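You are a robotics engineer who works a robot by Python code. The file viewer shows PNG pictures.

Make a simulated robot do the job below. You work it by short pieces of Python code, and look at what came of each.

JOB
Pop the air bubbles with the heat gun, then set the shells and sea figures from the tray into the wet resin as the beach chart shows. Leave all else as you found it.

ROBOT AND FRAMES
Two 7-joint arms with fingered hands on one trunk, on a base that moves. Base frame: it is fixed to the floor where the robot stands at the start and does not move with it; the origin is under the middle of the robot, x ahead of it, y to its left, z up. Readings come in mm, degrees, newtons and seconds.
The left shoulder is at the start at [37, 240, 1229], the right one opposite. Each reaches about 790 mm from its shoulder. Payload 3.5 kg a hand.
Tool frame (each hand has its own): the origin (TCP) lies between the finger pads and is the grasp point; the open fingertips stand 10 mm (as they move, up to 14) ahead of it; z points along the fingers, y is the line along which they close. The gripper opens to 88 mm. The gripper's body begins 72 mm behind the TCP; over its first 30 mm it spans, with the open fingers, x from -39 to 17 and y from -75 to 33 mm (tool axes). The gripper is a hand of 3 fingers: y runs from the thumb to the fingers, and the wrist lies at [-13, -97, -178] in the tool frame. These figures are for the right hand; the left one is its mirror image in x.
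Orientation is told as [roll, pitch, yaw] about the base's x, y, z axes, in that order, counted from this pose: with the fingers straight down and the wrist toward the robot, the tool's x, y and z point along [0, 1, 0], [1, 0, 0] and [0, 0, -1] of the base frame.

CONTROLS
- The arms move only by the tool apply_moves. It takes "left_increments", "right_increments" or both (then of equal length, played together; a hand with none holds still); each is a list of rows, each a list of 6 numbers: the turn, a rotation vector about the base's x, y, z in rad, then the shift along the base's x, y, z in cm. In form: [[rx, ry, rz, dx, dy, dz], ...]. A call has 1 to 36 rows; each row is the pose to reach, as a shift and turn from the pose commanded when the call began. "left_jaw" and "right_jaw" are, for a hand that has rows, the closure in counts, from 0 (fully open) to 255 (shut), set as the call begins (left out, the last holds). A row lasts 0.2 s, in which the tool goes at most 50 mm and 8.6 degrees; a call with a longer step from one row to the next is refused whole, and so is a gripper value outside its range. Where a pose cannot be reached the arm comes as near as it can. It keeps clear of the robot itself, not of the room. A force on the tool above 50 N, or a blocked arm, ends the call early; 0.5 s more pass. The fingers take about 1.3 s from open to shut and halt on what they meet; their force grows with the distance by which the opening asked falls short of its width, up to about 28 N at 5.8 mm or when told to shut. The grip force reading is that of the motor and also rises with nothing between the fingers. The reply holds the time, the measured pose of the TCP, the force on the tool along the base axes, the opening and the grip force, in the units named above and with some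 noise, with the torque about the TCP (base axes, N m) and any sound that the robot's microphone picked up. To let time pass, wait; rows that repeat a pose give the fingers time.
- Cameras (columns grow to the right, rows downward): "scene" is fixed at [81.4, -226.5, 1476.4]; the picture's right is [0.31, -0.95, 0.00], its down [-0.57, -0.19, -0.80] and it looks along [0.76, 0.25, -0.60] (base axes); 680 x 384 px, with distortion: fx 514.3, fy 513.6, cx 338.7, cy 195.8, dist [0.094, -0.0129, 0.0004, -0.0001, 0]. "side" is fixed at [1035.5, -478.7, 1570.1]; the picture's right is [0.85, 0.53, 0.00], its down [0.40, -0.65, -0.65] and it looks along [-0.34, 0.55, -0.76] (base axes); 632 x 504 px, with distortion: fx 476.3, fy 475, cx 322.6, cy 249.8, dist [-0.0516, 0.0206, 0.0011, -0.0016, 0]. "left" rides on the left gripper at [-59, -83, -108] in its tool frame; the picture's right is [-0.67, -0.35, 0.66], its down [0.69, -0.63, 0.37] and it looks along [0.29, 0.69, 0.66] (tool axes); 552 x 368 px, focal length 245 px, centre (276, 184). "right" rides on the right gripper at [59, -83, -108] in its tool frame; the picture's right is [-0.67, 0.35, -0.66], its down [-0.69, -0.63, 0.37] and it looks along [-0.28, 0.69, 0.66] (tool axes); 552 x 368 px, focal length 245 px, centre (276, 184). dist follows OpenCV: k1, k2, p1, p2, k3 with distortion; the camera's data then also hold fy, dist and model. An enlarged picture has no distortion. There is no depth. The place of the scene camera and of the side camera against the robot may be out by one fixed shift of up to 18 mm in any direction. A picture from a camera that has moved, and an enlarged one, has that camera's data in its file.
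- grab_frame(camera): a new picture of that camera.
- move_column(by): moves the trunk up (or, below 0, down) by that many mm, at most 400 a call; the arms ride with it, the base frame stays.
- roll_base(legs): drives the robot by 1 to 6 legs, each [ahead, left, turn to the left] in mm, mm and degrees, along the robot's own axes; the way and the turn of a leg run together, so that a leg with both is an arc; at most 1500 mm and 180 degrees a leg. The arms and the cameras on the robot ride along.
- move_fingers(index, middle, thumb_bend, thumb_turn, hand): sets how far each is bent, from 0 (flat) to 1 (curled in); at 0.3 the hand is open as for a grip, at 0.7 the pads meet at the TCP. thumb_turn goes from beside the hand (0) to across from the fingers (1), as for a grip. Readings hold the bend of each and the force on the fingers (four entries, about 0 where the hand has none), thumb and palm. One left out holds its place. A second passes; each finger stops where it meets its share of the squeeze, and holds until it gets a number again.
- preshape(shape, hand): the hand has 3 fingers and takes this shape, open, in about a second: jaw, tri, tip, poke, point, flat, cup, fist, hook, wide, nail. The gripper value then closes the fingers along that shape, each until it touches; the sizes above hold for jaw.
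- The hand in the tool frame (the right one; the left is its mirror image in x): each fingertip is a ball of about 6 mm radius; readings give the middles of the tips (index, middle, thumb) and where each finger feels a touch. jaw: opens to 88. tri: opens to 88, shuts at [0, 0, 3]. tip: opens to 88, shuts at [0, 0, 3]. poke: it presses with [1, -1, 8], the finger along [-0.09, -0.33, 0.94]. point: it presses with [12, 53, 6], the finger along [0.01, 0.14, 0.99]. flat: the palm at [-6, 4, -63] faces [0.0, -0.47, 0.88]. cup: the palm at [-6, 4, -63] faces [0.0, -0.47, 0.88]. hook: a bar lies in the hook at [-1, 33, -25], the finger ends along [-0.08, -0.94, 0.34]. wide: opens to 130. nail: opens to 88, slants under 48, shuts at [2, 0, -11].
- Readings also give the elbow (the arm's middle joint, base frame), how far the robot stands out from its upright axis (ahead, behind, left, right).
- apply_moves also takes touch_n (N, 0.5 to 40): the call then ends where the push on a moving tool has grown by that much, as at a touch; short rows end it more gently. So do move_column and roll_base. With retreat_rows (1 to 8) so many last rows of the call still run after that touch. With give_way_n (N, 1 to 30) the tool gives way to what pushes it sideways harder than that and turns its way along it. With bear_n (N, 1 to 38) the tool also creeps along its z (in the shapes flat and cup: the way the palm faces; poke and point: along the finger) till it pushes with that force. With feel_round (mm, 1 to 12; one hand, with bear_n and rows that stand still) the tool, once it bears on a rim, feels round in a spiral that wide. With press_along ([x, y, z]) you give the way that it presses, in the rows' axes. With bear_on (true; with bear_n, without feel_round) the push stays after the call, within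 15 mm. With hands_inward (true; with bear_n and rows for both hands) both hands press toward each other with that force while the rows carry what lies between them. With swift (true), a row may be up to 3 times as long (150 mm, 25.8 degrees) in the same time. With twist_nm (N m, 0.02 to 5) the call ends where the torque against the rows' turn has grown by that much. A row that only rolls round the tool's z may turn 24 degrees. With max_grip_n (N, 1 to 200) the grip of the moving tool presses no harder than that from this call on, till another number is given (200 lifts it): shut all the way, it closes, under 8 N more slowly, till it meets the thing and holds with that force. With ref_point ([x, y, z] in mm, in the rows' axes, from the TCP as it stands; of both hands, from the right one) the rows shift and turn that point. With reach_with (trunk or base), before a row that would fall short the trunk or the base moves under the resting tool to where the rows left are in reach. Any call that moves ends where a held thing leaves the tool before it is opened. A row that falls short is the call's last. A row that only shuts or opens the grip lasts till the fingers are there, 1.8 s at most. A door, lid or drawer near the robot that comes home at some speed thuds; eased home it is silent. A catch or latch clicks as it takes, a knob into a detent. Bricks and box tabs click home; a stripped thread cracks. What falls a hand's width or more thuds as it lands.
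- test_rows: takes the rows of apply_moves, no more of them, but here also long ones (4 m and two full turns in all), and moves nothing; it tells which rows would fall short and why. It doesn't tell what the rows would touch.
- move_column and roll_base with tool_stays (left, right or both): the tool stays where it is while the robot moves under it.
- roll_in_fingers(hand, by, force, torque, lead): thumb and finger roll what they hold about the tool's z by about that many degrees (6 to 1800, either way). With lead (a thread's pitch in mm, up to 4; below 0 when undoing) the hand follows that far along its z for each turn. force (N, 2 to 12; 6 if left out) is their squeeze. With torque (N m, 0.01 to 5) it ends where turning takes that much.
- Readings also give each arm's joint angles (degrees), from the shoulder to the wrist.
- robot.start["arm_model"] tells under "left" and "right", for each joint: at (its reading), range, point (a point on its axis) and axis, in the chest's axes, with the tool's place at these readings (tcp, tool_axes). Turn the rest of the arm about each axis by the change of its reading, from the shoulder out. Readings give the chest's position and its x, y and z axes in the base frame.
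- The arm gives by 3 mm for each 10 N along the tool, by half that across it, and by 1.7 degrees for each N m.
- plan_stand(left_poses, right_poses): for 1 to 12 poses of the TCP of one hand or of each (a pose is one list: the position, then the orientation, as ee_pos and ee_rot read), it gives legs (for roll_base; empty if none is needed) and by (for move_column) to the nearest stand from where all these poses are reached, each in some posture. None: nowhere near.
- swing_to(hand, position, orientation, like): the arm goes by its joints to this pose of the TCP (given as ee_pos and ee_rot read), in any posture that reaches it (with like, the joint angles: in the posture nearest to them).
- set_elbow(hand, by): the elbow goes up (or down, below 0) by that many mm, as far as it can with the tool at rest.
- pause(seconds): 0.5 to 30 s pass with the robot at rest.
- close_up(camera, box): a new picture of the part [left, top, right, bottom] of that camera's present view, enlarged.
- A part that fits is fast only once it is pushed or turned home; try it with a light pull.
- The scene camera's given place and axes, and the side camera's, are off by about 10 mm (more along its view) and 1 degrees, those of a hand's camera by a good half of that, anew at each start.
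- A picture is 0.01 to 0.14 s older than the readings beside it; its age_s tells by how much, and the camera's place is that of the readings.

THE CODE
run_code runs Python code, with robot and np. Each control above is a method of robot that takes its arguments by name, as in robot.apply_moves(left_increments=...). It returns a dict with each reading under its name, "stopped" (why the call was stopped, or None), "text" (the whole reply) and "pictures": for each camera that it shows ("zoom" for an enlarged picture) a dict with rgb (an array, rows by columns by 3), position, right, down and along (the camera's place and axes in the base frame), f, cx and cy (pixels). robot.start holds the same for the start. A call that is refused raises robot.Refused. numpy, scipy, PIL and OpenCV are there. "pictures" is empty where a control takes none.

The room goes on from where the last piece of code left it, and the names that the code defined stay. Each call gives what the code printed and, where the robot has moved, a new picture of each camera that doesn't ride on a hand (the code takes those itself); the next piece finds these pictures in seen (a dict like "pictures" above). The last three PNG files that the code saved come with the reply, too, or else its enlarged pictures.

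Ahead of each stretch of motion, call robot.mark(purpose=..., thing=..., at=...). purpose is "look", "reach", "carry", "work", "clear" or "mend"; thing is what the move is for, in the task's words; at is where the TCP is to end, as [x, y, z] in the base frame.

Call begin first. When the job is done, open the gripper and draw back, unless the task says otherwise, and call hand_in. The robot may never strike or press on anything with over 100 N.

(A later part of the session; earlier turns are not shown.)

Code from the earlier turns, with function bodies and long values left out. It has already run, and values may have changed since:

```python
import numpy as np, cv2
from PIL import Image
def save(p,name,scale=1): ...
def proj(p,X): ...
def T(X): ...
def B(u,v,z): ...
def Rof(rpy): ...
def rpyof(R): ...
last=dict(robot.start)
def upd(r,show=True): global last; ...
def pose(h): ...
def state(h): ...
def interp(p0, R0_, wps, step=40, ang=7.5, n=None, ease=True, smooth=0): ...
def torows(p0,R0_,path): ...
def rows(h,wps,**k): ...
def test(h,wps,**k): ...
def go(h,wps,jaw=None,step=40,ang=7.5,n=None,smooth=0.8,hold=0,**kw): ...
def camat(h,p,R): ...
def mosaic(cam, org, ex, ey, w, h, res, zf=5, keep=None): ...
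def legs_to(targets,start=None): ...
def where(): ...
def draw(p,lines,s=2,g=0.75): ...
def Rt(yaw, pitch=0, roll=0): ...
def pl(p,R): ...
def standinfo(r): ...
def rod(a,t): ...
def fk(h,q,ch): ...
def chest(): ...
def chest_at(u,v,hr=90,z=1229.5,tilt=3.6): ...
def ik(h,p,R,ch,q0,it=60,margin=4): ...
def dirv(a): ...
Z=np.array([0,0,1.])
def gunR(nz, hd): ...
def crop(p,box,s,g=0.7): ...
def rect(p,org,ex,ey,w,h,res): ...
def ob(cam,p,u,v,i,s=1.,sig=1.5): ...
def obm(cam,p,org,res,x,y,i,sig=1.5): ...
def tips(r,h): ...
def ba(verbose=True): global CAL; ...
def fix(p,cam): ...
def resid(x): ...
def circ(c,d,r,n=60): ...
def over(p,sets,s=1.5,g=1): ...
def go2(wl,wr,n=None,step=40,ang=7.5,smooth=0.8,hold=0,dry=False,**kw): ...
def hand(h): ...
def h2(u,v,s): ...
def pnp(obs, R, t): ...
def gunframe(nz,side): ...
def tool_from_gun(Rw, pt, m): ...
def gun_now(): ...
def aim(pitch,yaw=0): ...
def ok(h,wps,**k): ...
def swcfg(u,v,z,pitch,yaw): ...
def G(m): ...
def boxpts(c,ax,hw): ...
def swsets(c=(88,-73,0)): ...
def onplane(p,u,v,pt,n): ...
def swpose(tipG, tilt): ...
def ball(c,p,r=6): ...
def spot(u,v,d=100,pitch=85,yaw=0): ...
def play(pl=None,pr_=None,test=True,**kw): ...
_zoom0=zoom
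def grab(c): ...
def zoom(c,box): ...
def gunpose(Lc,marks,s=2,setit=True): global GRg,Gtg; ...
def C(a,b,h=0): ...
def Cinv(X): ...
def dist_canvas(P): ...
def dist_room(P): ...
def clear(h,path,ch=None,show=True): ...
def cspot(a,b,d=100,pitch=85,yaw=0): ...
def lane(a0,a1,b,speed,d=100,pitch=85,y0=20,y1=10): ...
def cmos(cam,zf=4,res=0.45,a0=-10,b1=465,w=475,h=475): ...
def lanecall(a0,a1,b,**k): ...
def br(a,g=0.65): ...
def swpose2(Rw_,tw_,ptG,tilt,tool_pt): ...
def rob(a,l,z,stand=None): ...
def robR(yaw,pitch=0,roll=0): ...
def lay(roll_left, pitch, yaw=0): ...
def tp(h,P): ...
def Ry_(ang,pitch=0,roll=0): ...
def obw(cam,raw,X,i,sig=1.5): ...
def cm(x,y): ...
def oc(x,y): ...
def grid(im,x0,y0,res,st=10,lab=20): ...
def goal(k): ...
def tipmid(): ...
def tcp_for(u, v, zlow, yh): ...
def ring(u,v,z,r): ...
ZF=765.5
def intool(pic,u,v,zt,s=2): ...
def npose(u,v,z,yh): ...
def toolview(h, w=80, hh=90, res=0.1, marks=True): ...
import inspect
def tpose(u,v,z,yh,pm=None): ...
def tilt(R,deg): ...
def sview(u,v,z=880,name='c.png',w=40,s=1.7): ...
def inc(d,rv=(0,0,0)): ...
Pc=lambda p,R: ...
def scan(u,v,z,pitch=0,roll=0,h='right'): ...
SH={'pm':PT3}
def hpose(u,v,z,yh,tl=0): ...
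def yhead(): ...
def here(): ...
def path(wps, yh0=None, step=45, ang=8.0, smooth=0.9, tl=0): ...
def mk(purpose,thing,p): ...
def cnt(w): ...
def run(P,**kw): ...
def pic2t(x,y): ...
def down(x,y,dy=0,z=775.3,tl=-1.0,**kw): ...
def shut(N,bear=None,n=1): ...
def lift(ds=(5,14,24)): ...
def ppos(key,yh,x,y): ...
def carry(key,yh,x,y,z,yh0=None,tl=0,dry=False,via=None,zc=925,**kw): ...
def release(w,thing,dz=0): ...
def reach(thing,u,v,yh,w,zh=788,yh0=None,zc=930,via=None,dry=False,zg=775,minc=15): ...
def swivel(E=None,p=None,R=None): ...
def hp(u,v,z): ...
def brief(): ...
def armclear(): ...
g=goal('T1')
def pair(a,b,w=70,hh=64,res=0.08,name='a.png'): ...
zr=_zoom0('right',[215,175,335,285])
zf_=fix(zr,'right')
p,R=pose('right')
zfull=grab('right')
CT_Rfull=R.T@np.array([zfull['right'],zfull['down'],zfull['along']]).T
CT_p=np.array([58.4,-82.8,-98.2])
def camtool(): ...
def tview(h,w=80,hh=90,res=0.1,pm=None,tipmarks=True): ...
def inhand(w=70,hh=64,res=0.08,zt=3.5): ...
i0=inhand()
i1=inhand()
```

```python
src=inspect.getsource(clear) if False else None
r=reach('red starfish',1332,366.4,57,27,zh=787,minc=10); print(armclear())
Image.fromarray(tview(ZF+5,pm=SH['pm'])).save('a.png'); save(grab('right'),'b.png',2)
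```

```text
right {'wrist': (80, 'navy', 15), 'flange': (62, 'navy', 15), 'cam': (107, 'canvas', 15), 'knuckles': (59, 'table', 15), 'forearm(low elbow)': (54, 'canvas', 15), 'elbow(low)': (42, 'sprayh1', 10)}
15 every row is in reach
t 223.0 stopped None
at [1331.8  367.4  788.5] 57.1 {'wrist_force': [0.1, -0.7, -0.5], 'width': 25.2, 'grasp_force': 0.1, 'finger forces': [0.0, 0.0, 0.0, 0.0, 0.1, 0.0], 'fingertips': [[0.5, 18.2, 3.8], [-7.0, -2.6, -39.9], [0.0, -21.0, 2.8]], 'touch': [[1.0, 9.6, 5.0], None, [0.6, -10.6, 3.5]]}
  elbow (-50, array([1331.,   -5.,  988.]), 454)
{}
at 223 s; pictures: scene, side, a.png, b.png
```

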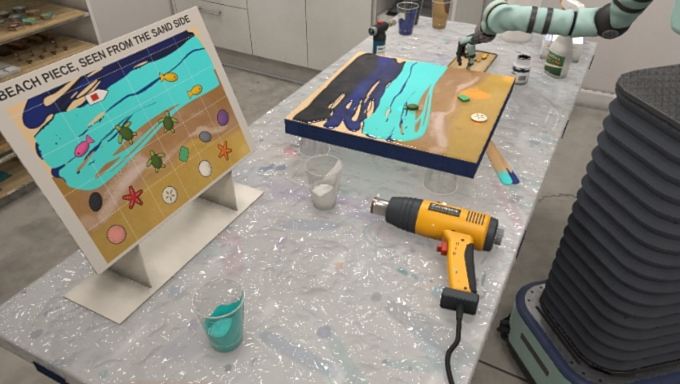

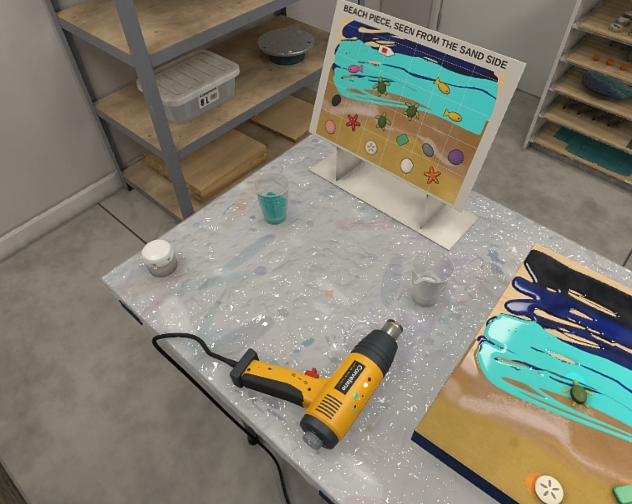

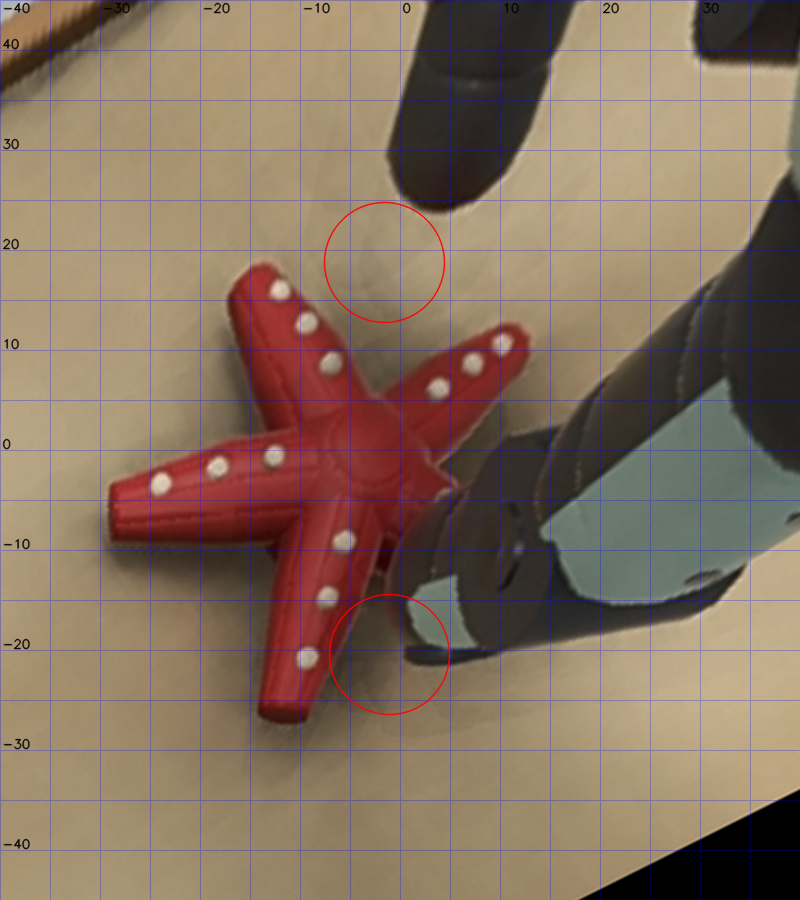

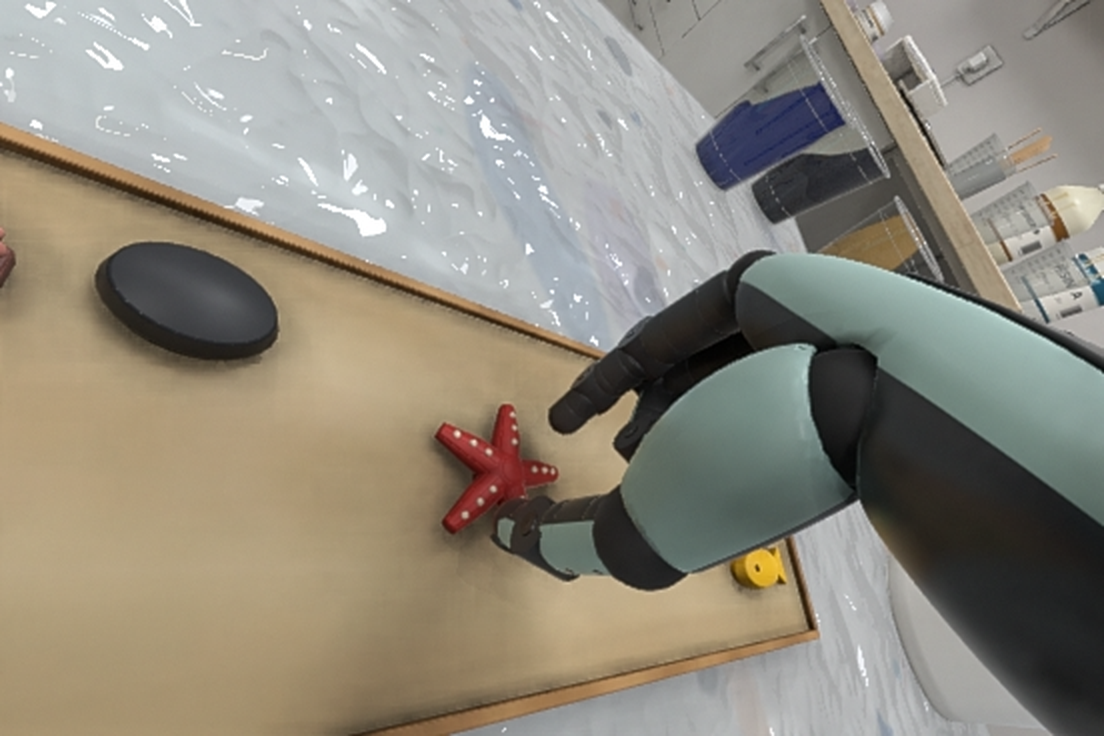

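```python
r=down(2.4,-0.6,5,z=775.3,tl=0)
SH['pm']=np.array([2.0,-2.4,0])
Image.fromarray(tview(ZF+7,pm=SH['pm'],tipmarks=False)).save('a.png')
```

```text
t 223.8 stopped None
at [1332.4  364.3  776.7] 61.8 {'wrist_force': [0.4, -1.1, 2.3], 'width': 25.4, 'grasp_force': 0.0, 'finger forces': [3.0, 0.1, 0.0, 0.0, 0.0, 0.0], 'fingertips': [[0.5, 18.2, 3.8], [-7.0, -2.6, -39.9], [0.0, -21.0, 2.8]], 'touch': [[1.8, 21.2, 9.3], None, None]}
  elbow (-53, array([1340.,   -8.,  989.]), 458)
at 224 s; pictures: scene, side, a.png
```

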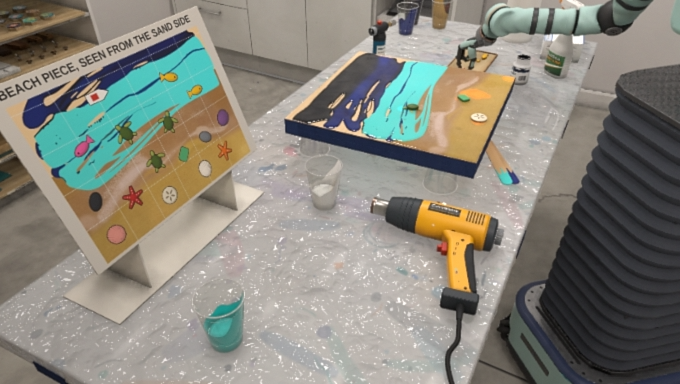

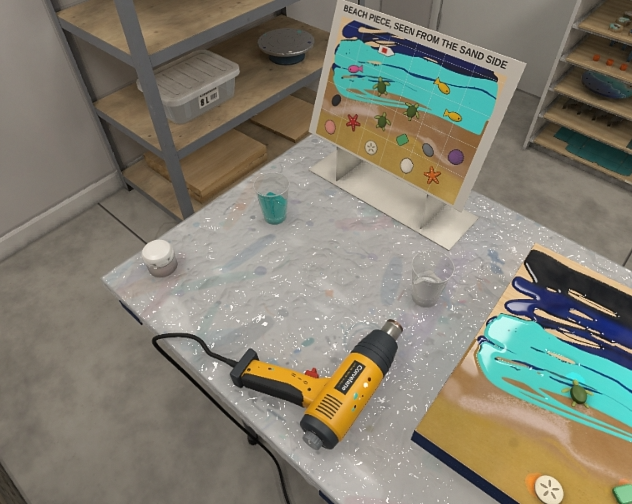

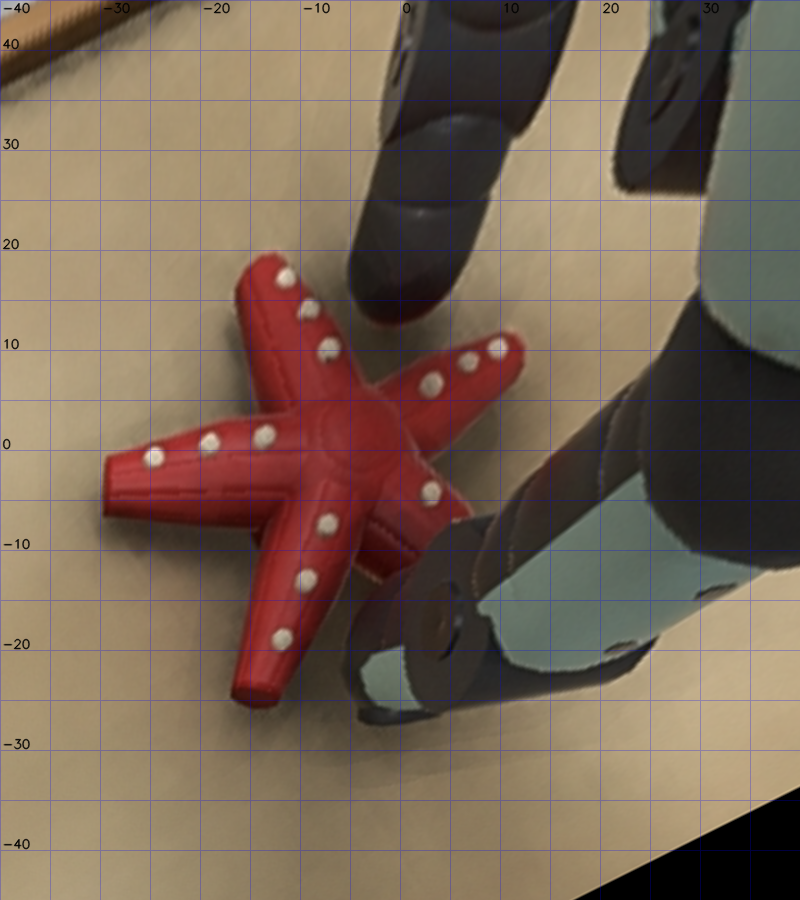

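```python
def shut2(N,dz=0,d=(0,0)):
    R=pose('right')[1]
    r=upd(robot.apply_moves(right_increments=[inc(Z*dz-R[:,0]*d[0]+R[:,1]*d[1]),inc(Z*dz-R[:,0]*d[0]+R[:,1]*d[1])],right_jaw=255,max_grip_n=N)); brief(); return r
r=shut2(1.5,0.7)
if last['right_grasp_force']<1: r=upd(robot.pause(seconds=0.5)); brief()
i0=inhand()
g=goal('rstar'); mk('carry','red starfish',hpose(g[0],g[1],884,62)[0])
r=lift((4,12,22)); i1=inhand(); pair(i0,i1); z_=sview(*here(),w=25)
```

```text
t 224.8 stopped None
at [1329.7  364.9  777.1] 61.8 {'wrist_force': [1.1, 1.0, 3.5], 'width': 14.9, 'grasp_force': 1.9, 'finger forces': [6.1, 0.0, 0.0, 0.1, 2.0, 0.0], 'fingertips': [[0.0, 15.0, 3.3], [-6.7, -2.9, -40.6], [-0.4, -15.6, 3.2]], 'touch': [[0.8, 15.3, 8.4], None, [0.0, -11.8, 2.7]]}
  elbow (-53, array([1340.,   -8.,  989.]), 458)
t 225.8 stopped None
at [1330.6  364.5  796.8] 61.7 {'wrist_force': [0.6, 0.1, -0.9], 'width': 15.1, 'grasp_force': 1.9, 'finger forces': [2.2, 0.0, 0.0, 0.0, 2.3, 0.1], 'fingertips': [[0.1, 13.7, 3.4], [-7.4, -2.5, -42.1], [-0.4, -15.6, 3.2]], 'touch': [[-0.5, 11.0, 3.5], None, [-1.1, -11.3, 3.1]]}
  elbow (-52, array([1344.,  -10.,  990.]), 447)
at 226 s; pictures: scene, side, a.png, c.png
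```

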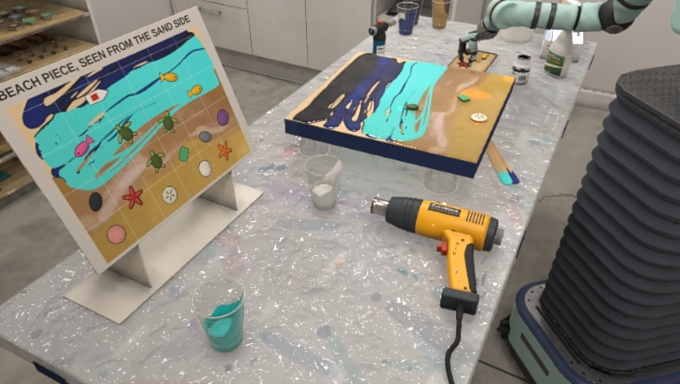

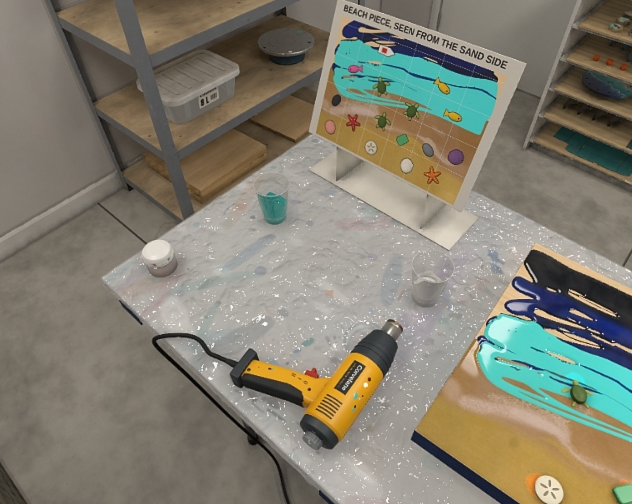

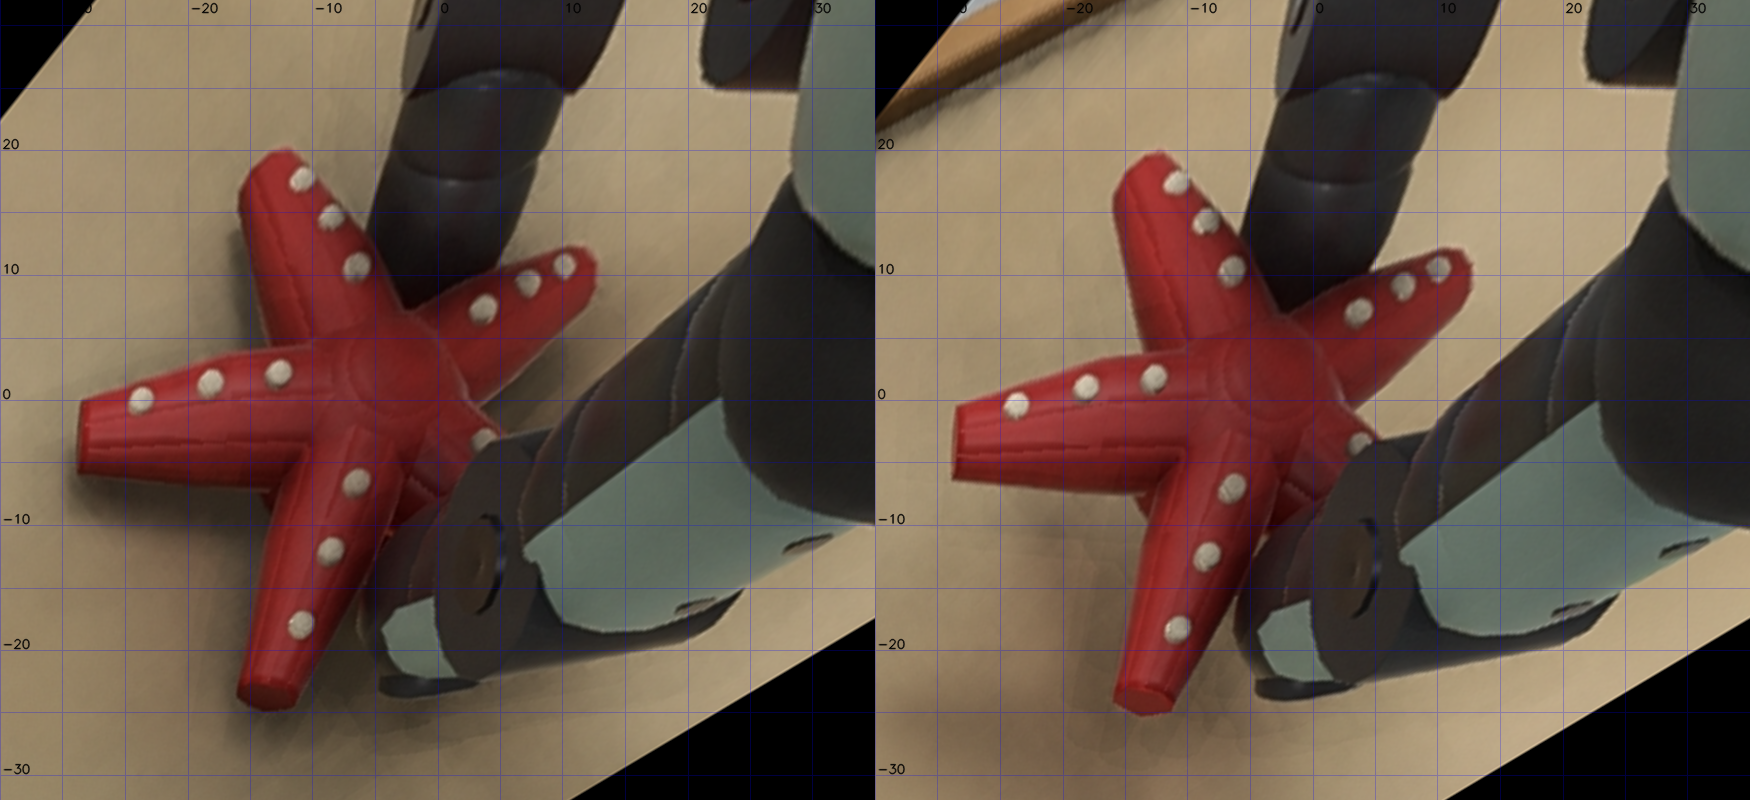

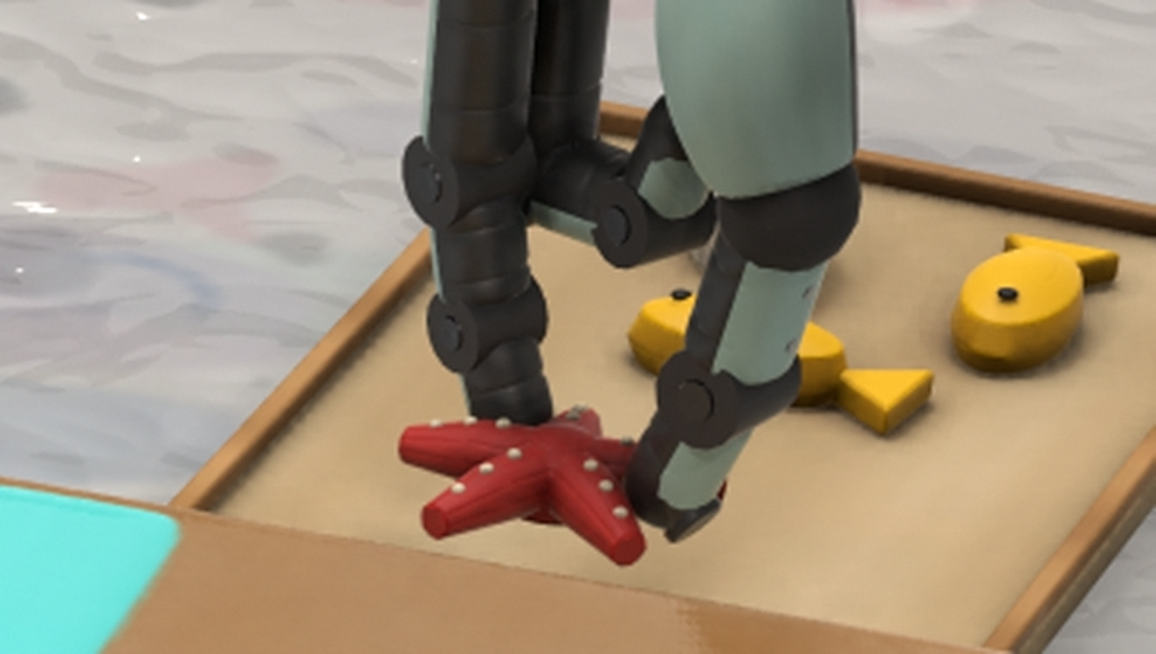

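```python
i0=inhand()
r=carry('rstar',62.4,-5,-1.3,887)
i1=inhand(); pair(i0,i1); z_=sview(*here(),w=35); print('z by camera',camtool()[0][2])
uv=proj(grab('side'),np.array([pose('right')[0]]))[0]; save(zoom('side',[uv[0]-45,uv[1]-36,uv[0]+45,uv[1]+36]),'b.png',1.5)
```

```text
right {'wrist': (114, 'navy', 0), 'flange': (84, 'navy', 0), 'cam': (108, 'canvas', 18), 'knuckles': (60, 'canvas', 18), 'forearm(low elbow)': (51, 'sprayh1', 0), 'elbow(low)': (40, 'sprayh1', 4)}
19 every row is in reach
t 230.7 stopped None
at [781.1 225.3 887.7] 62.6 {'wrist_force': [0.4, 0.3, 0.3], 'width': 13.5, 'grasp_force': 1.3, 'finger forces': [2.5, 0.0, 0.0, 0.0, 2.4, 0.0], 'fingertips': [[0.1, 13.7, 3.4], [-7.4, -2.5, -42.1], [-0.4, -15.6, 3.2]], 'touch': [[-0.4, 11.4, 4.0], None, [-0.1, -11.9, 2.8]]}
  elbow (-12, array([1010.,   45.,  978.]), 469)
z by camera 889.2579423654104
at 231 s; pictures: scene, side, a.png, c.png, b.png
```

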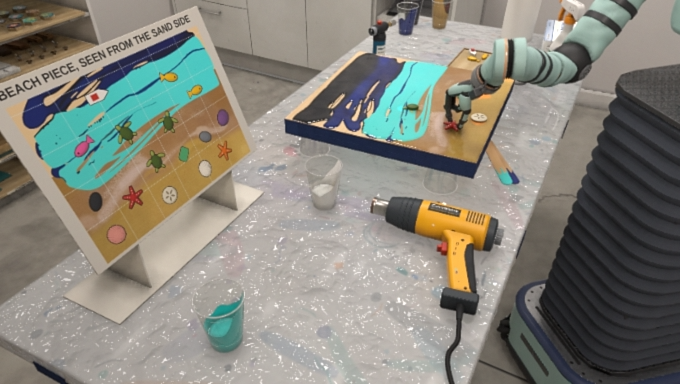

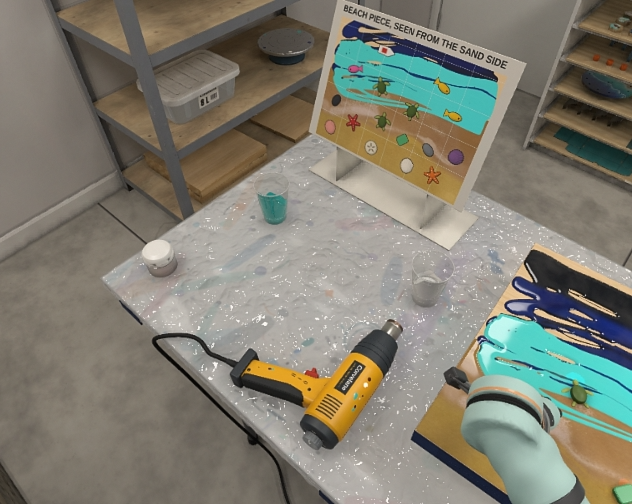

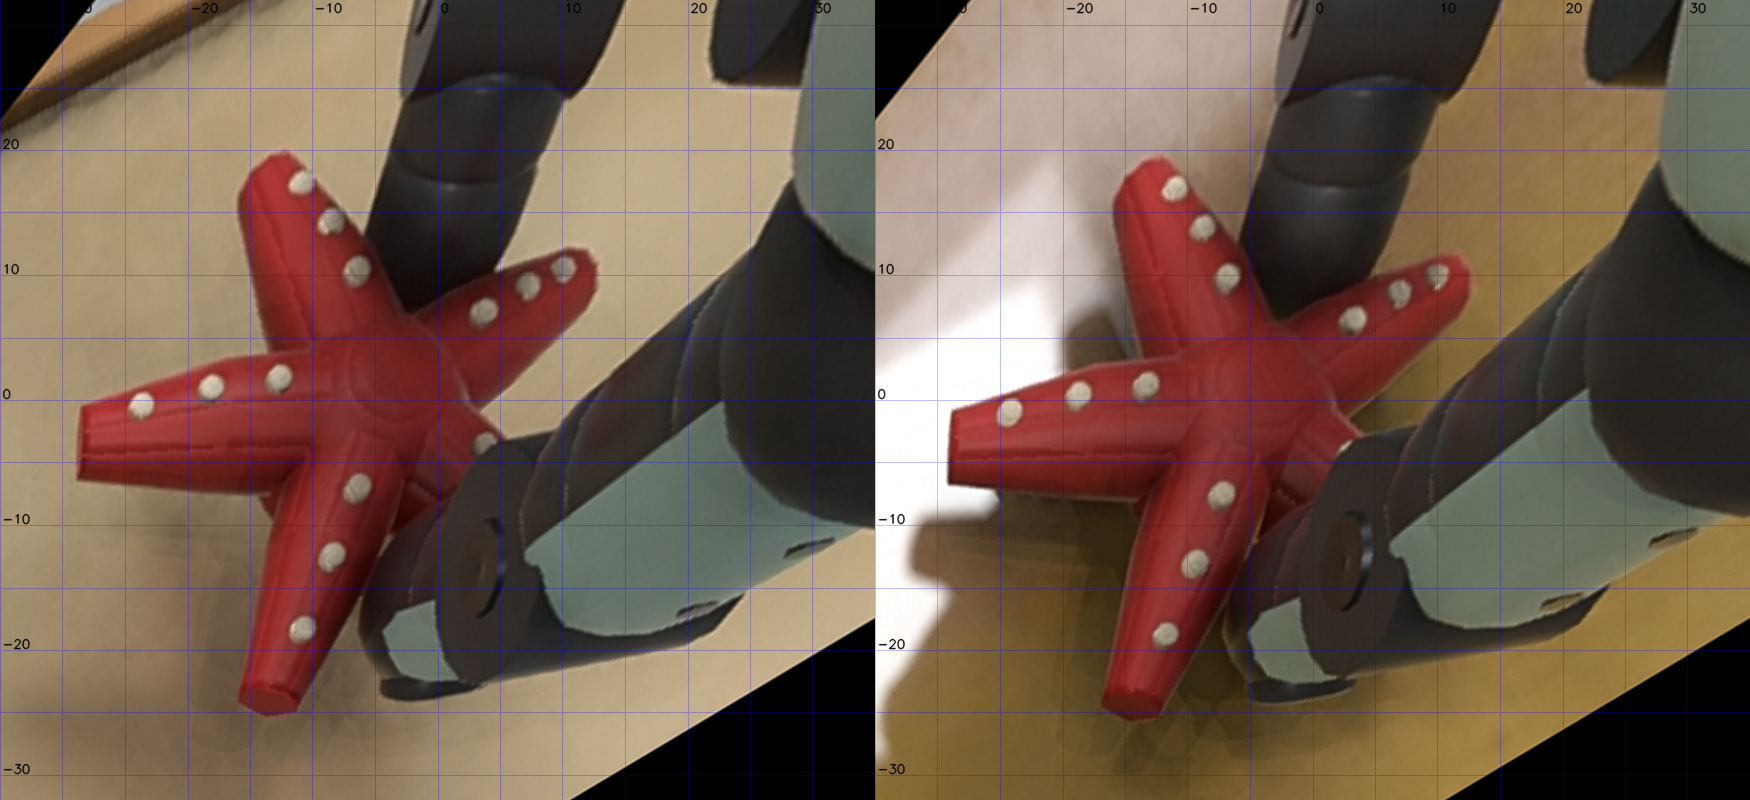

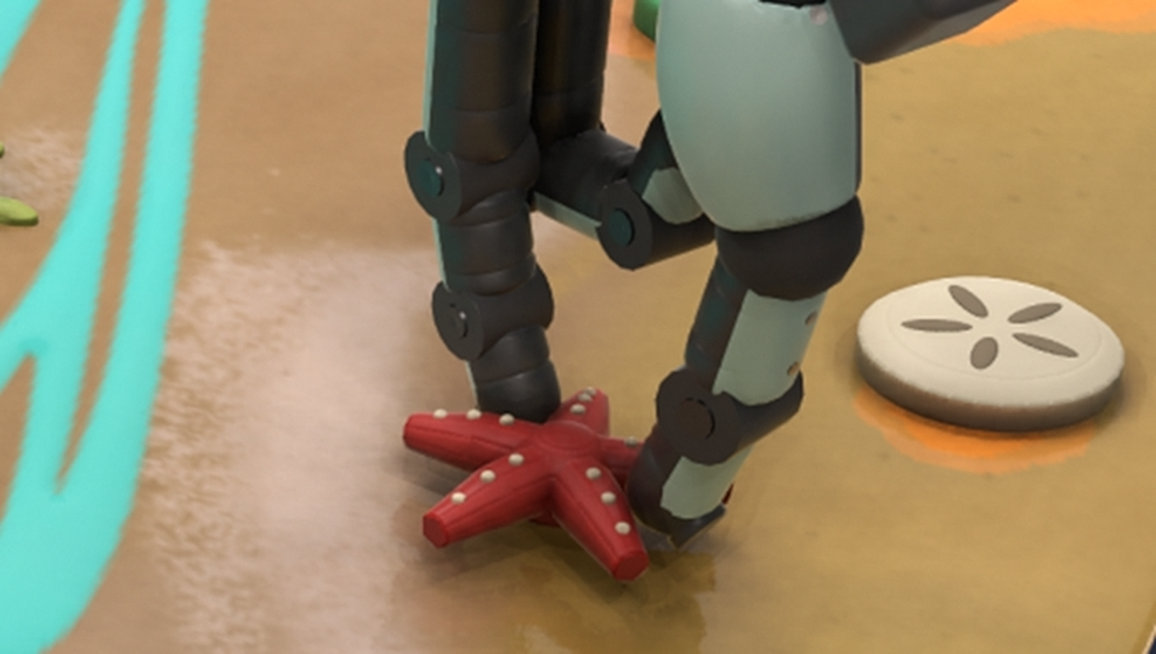

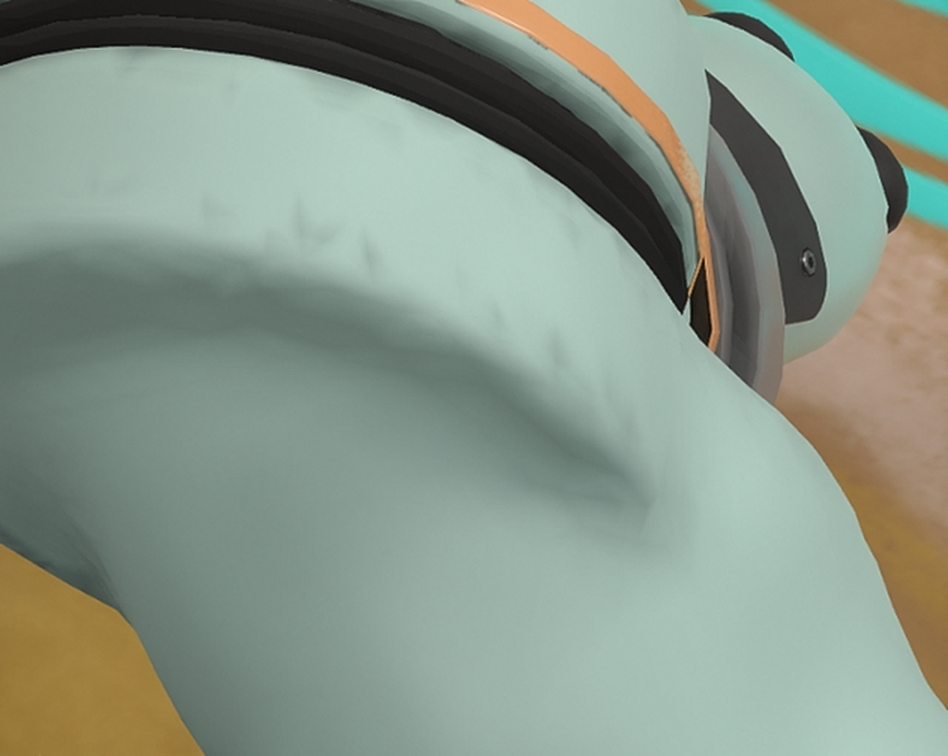

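```python
def setdown(dz,w,thing):
    r=upd(robot.apply_moves(right_increments=[inc(-Z*dz*0.65),inc(-Z*dz)])); brief()
    release(w,thing)
setdown(4.5,23,'red starfish')
Image.fromarray(tview(877,pm=SH['pm'],tipmarks=False)).save('b.png')
for yh in (96,104): clear('right',[hpose(1193,339,776,yh)])
P=reach('turtle',1193,339,98,32,zh=790,dry=True,via=[(781,225,912,63),(815,232,930,66),(1190,335,930,98)])
```

```text
t 231.3 stopped None
at [780.5 226.7 883.2] 62.6 {'wrist_force': [-0.2, 0.6, 0.7], 'width': 13.5, 'grasp_force': 1.5, 'finger forces': [2.5, 0.1, 0.1, 0.0, 2.3, 0.0], 'fingertips': [[0.1, 13.7, 3.4], [-7.4, -2.5, -42.1], [-0.4, -15.6, 3.2]], 'touch': [[0.1, 10.8, 3.9], None, [-0.4, -12.5, 2.8]]}
  elbow (-13, array([1012.,   46.,  976.]), 472)
t 232.6 stopped None
at [780.5 226.6 883.3] 62.6 {'wrist_force': [0.2, 0.1, -0.3], 'width': 25.6, 'grasp_force': 0.0, 'finger forces': [0.1, 0.0, 0.1, 0.0, 0.0, 0.1], 'fingertips': [[0.2, 18.6, 3.4], [-7.5, -2.5, -41.1], [0.1, -18.6, 1.9]], 'touch': [[0.1, 10.8, 3.9], None, [-0.4, -12.5, 2.8]]}
  elbow (-12, array([1012.,   46.,  976.]), 472)
right {'wrist': (80, 'canvas', 0), 'flange': (61, 'canvas', 0), 'cam': (14, 'canvas', 0), 'knuckles': (60, 'table', 0), 'forearm(low elbow)': (44, 'canvas', 0), 'elbow(low)': (75, 'sprayh1', 0)}
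right {'wrist': (90, 'canvas', 0), 'flange': (69, 'canvas', 0), 'cam': (26, 'canvas', 0), 'knuckles': (60, 'table', 0), 'forearm(low elbow)': (45, 'canvas', 0), 'elbow(low)': (75, 'sprayh1', 0)}
right {'wrist': (82, 'canvas', 15), 'flange': (63, 'canvas', 15), 'cam': (16, 'canvas', 15), 'knuckles': (59, 'table', 15), 'forearm(low elbow)': (44, 'canvas', 15), 'elbow(low)': (43, 'sprayh1', 9)}
15 every row is in reach
at 233 s; pictures: scene, side, b.png
```

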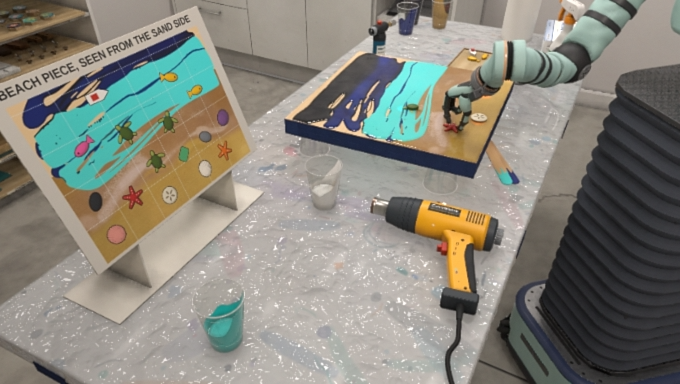

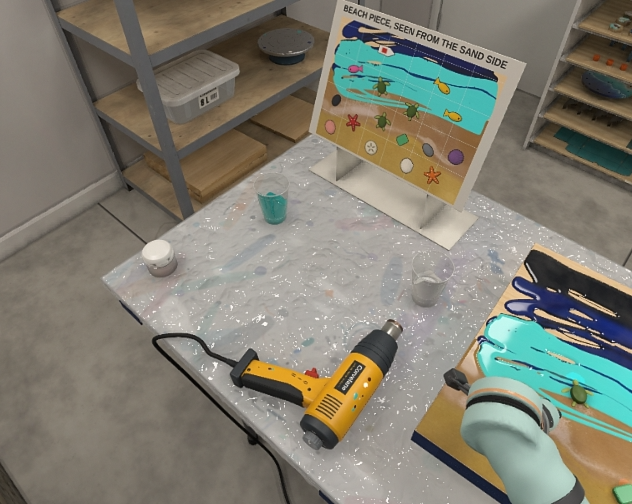

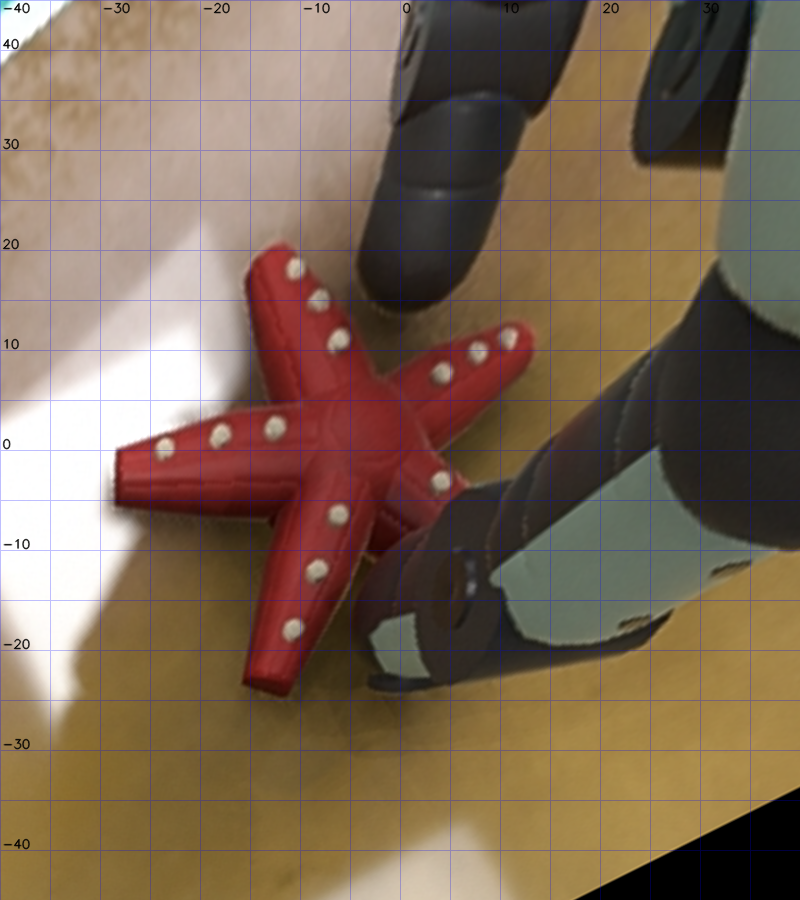

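```python
r=reach('turtle',1192,338,99,32,zh=791,via=[(781,225,912,63),(815,232,930,66),(1195,335,930,99)],minc=12); print(armclear())
Image.fromarray(tview(ZF+7.5,pm=SH['pm'],tipmarks=False)).save('a.png'); save(grab('right'),'b.png',2); z_=sview(1130,260,880,w=45)
```

```text
right {'wrist': (82, 'canvas', 15), 'flange': (63, 'canvas', 15), 'cam': (17, 'canvas', 15), 'knuckles': (59, 'table', 15), 'forearm(low elbow)': (44, 'canvas', 15), 'elbow(low)': (44, 'sprayh1', 9)}
15 every row is in reach
t 236.6 stopped None
at [1189.8  335.9  791.5] 99.3 {'wrist_force': [0.3, -0.6, -0.4], 'width': 32.4, 'grasp_force': 0.0, 'finger forces': [0.1, 0.0, 0.0, 0.0, 0.0, 0.0], 'fingertips': [[-0.1, 22.1, 3.4], [-7.5, -2.5, -41.1], [0.2, -23.2, 2.1]], 'touch': [[0.1, 10.8, 3.9], None, [-0.4, -12.5, 2.8]]}
  elbow (-56, array([1344.,  -13.,  995.]), 407)
{}
at 237 s; pictures: scene, side, a.png, b.png, c.png
```

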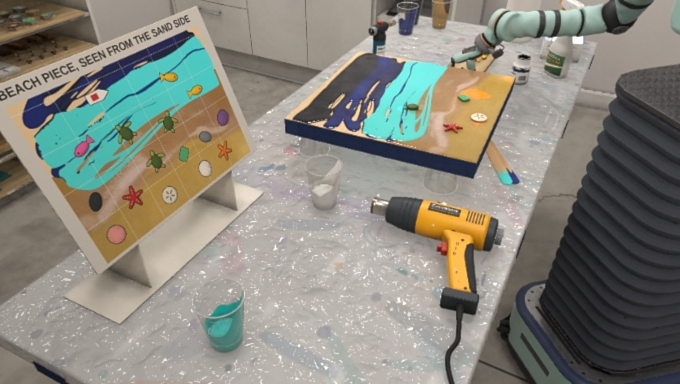

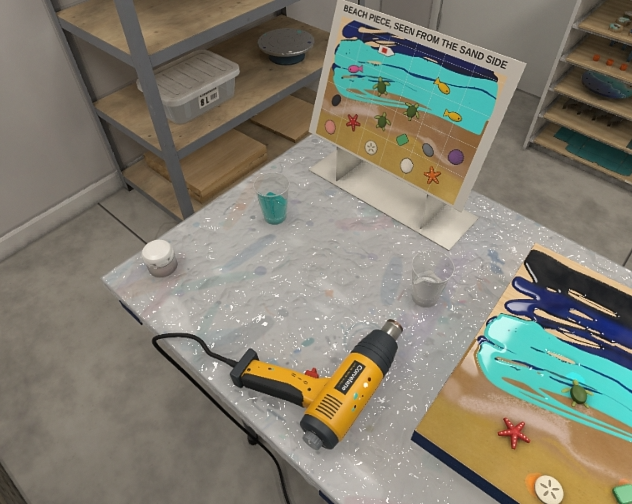

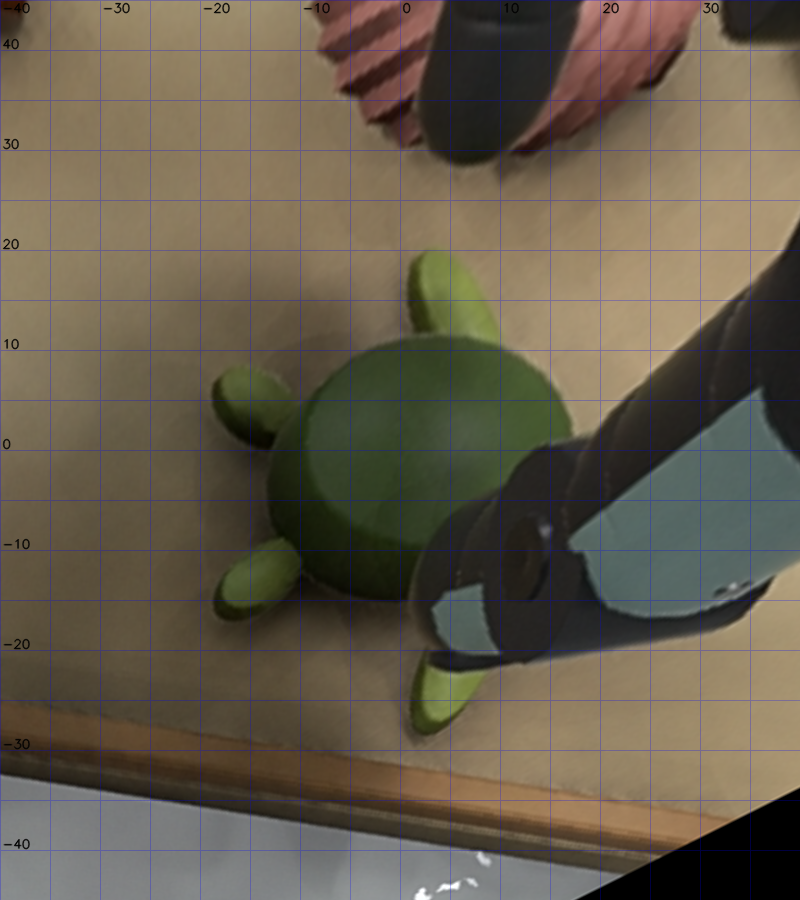

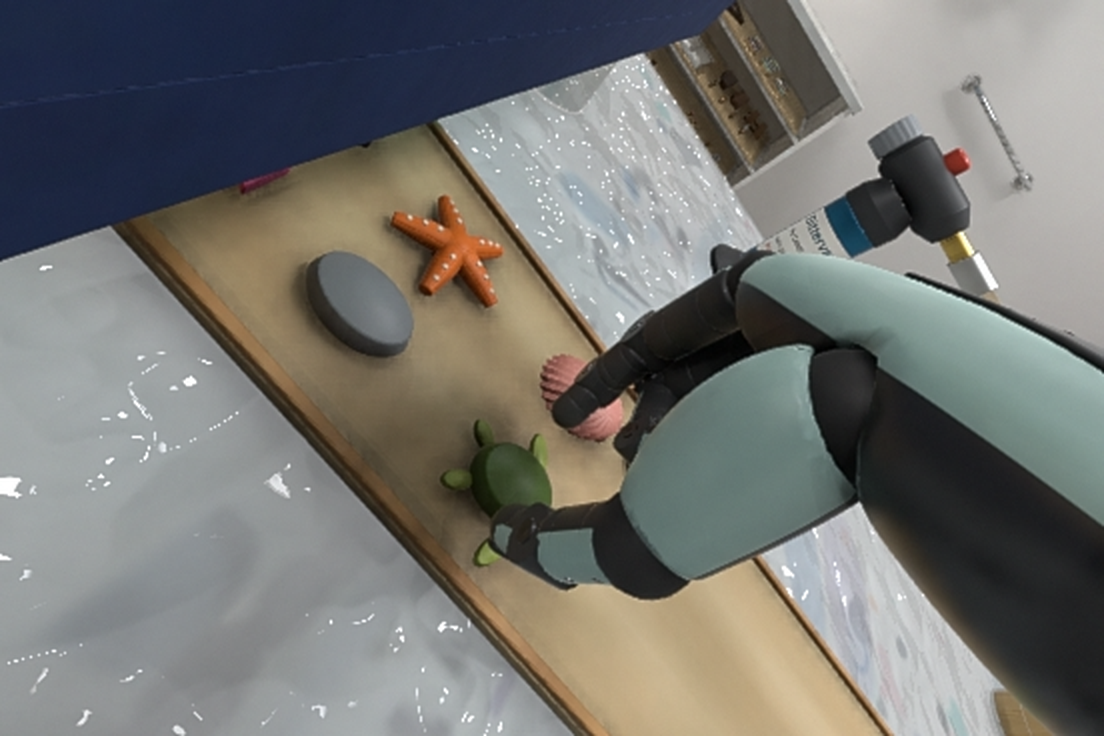

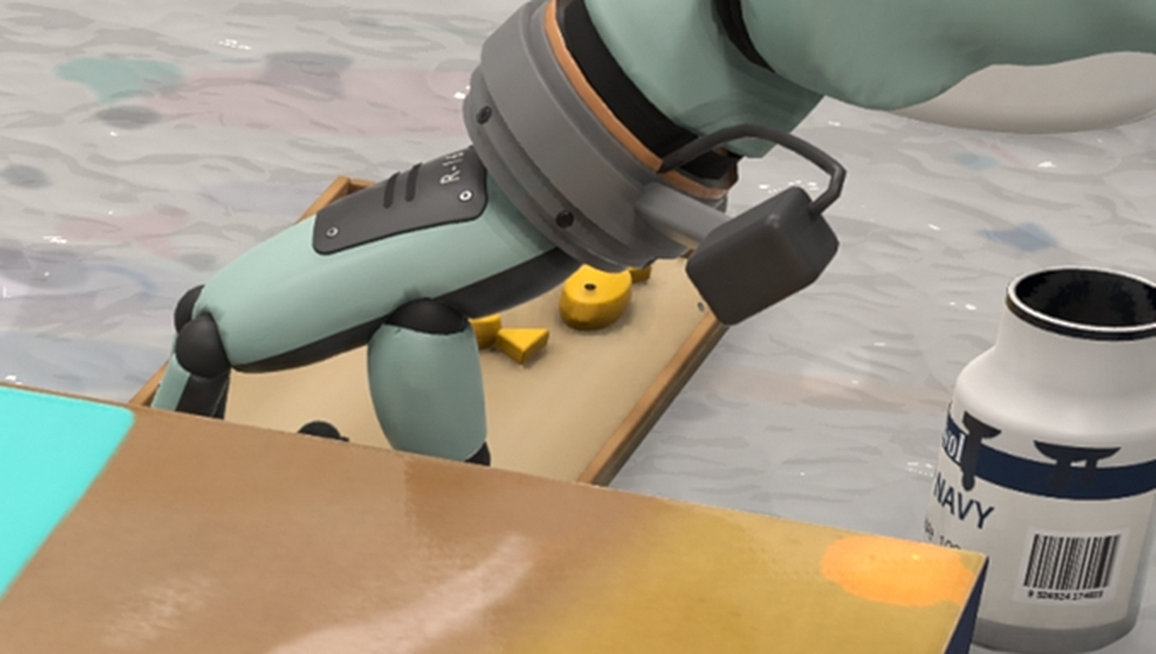

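```python
r=down(0.2,-0.4,0,z=777.3,tl=0,right_jaw=cnt(30))
Image.fromarray(tview(ZF+8,pm=SH['pm'],tipmarks=False)).save('a.png'); print('z by camera',camtool()[0][2])
```

```text
t 237.5 stopped None
at [1191.1  336.5  778.2] 99.4 {'wrist_force': [-0.8, 0.4, 5.1], 'width': 31.4, 'grasp_force': 0.0, 'finger forces': [1.3, 0.0, 0.1, 0.1, 3.3, 0.0], 'fingertips': [[-0.4, 21.1, 3.1], [-6.9, -2.1, -39.3], [0.4, -20.9, 1.6]], 'touch': [[-4.1, 21.6, 9.0], None, [-4.0, -22.7, 8.2]]}
  elbow (-57, array([1342.,  -12.,  992.]), 417)
z by camera 779.4859034212318
at 238 s; pictures: scene, side, a.png
```

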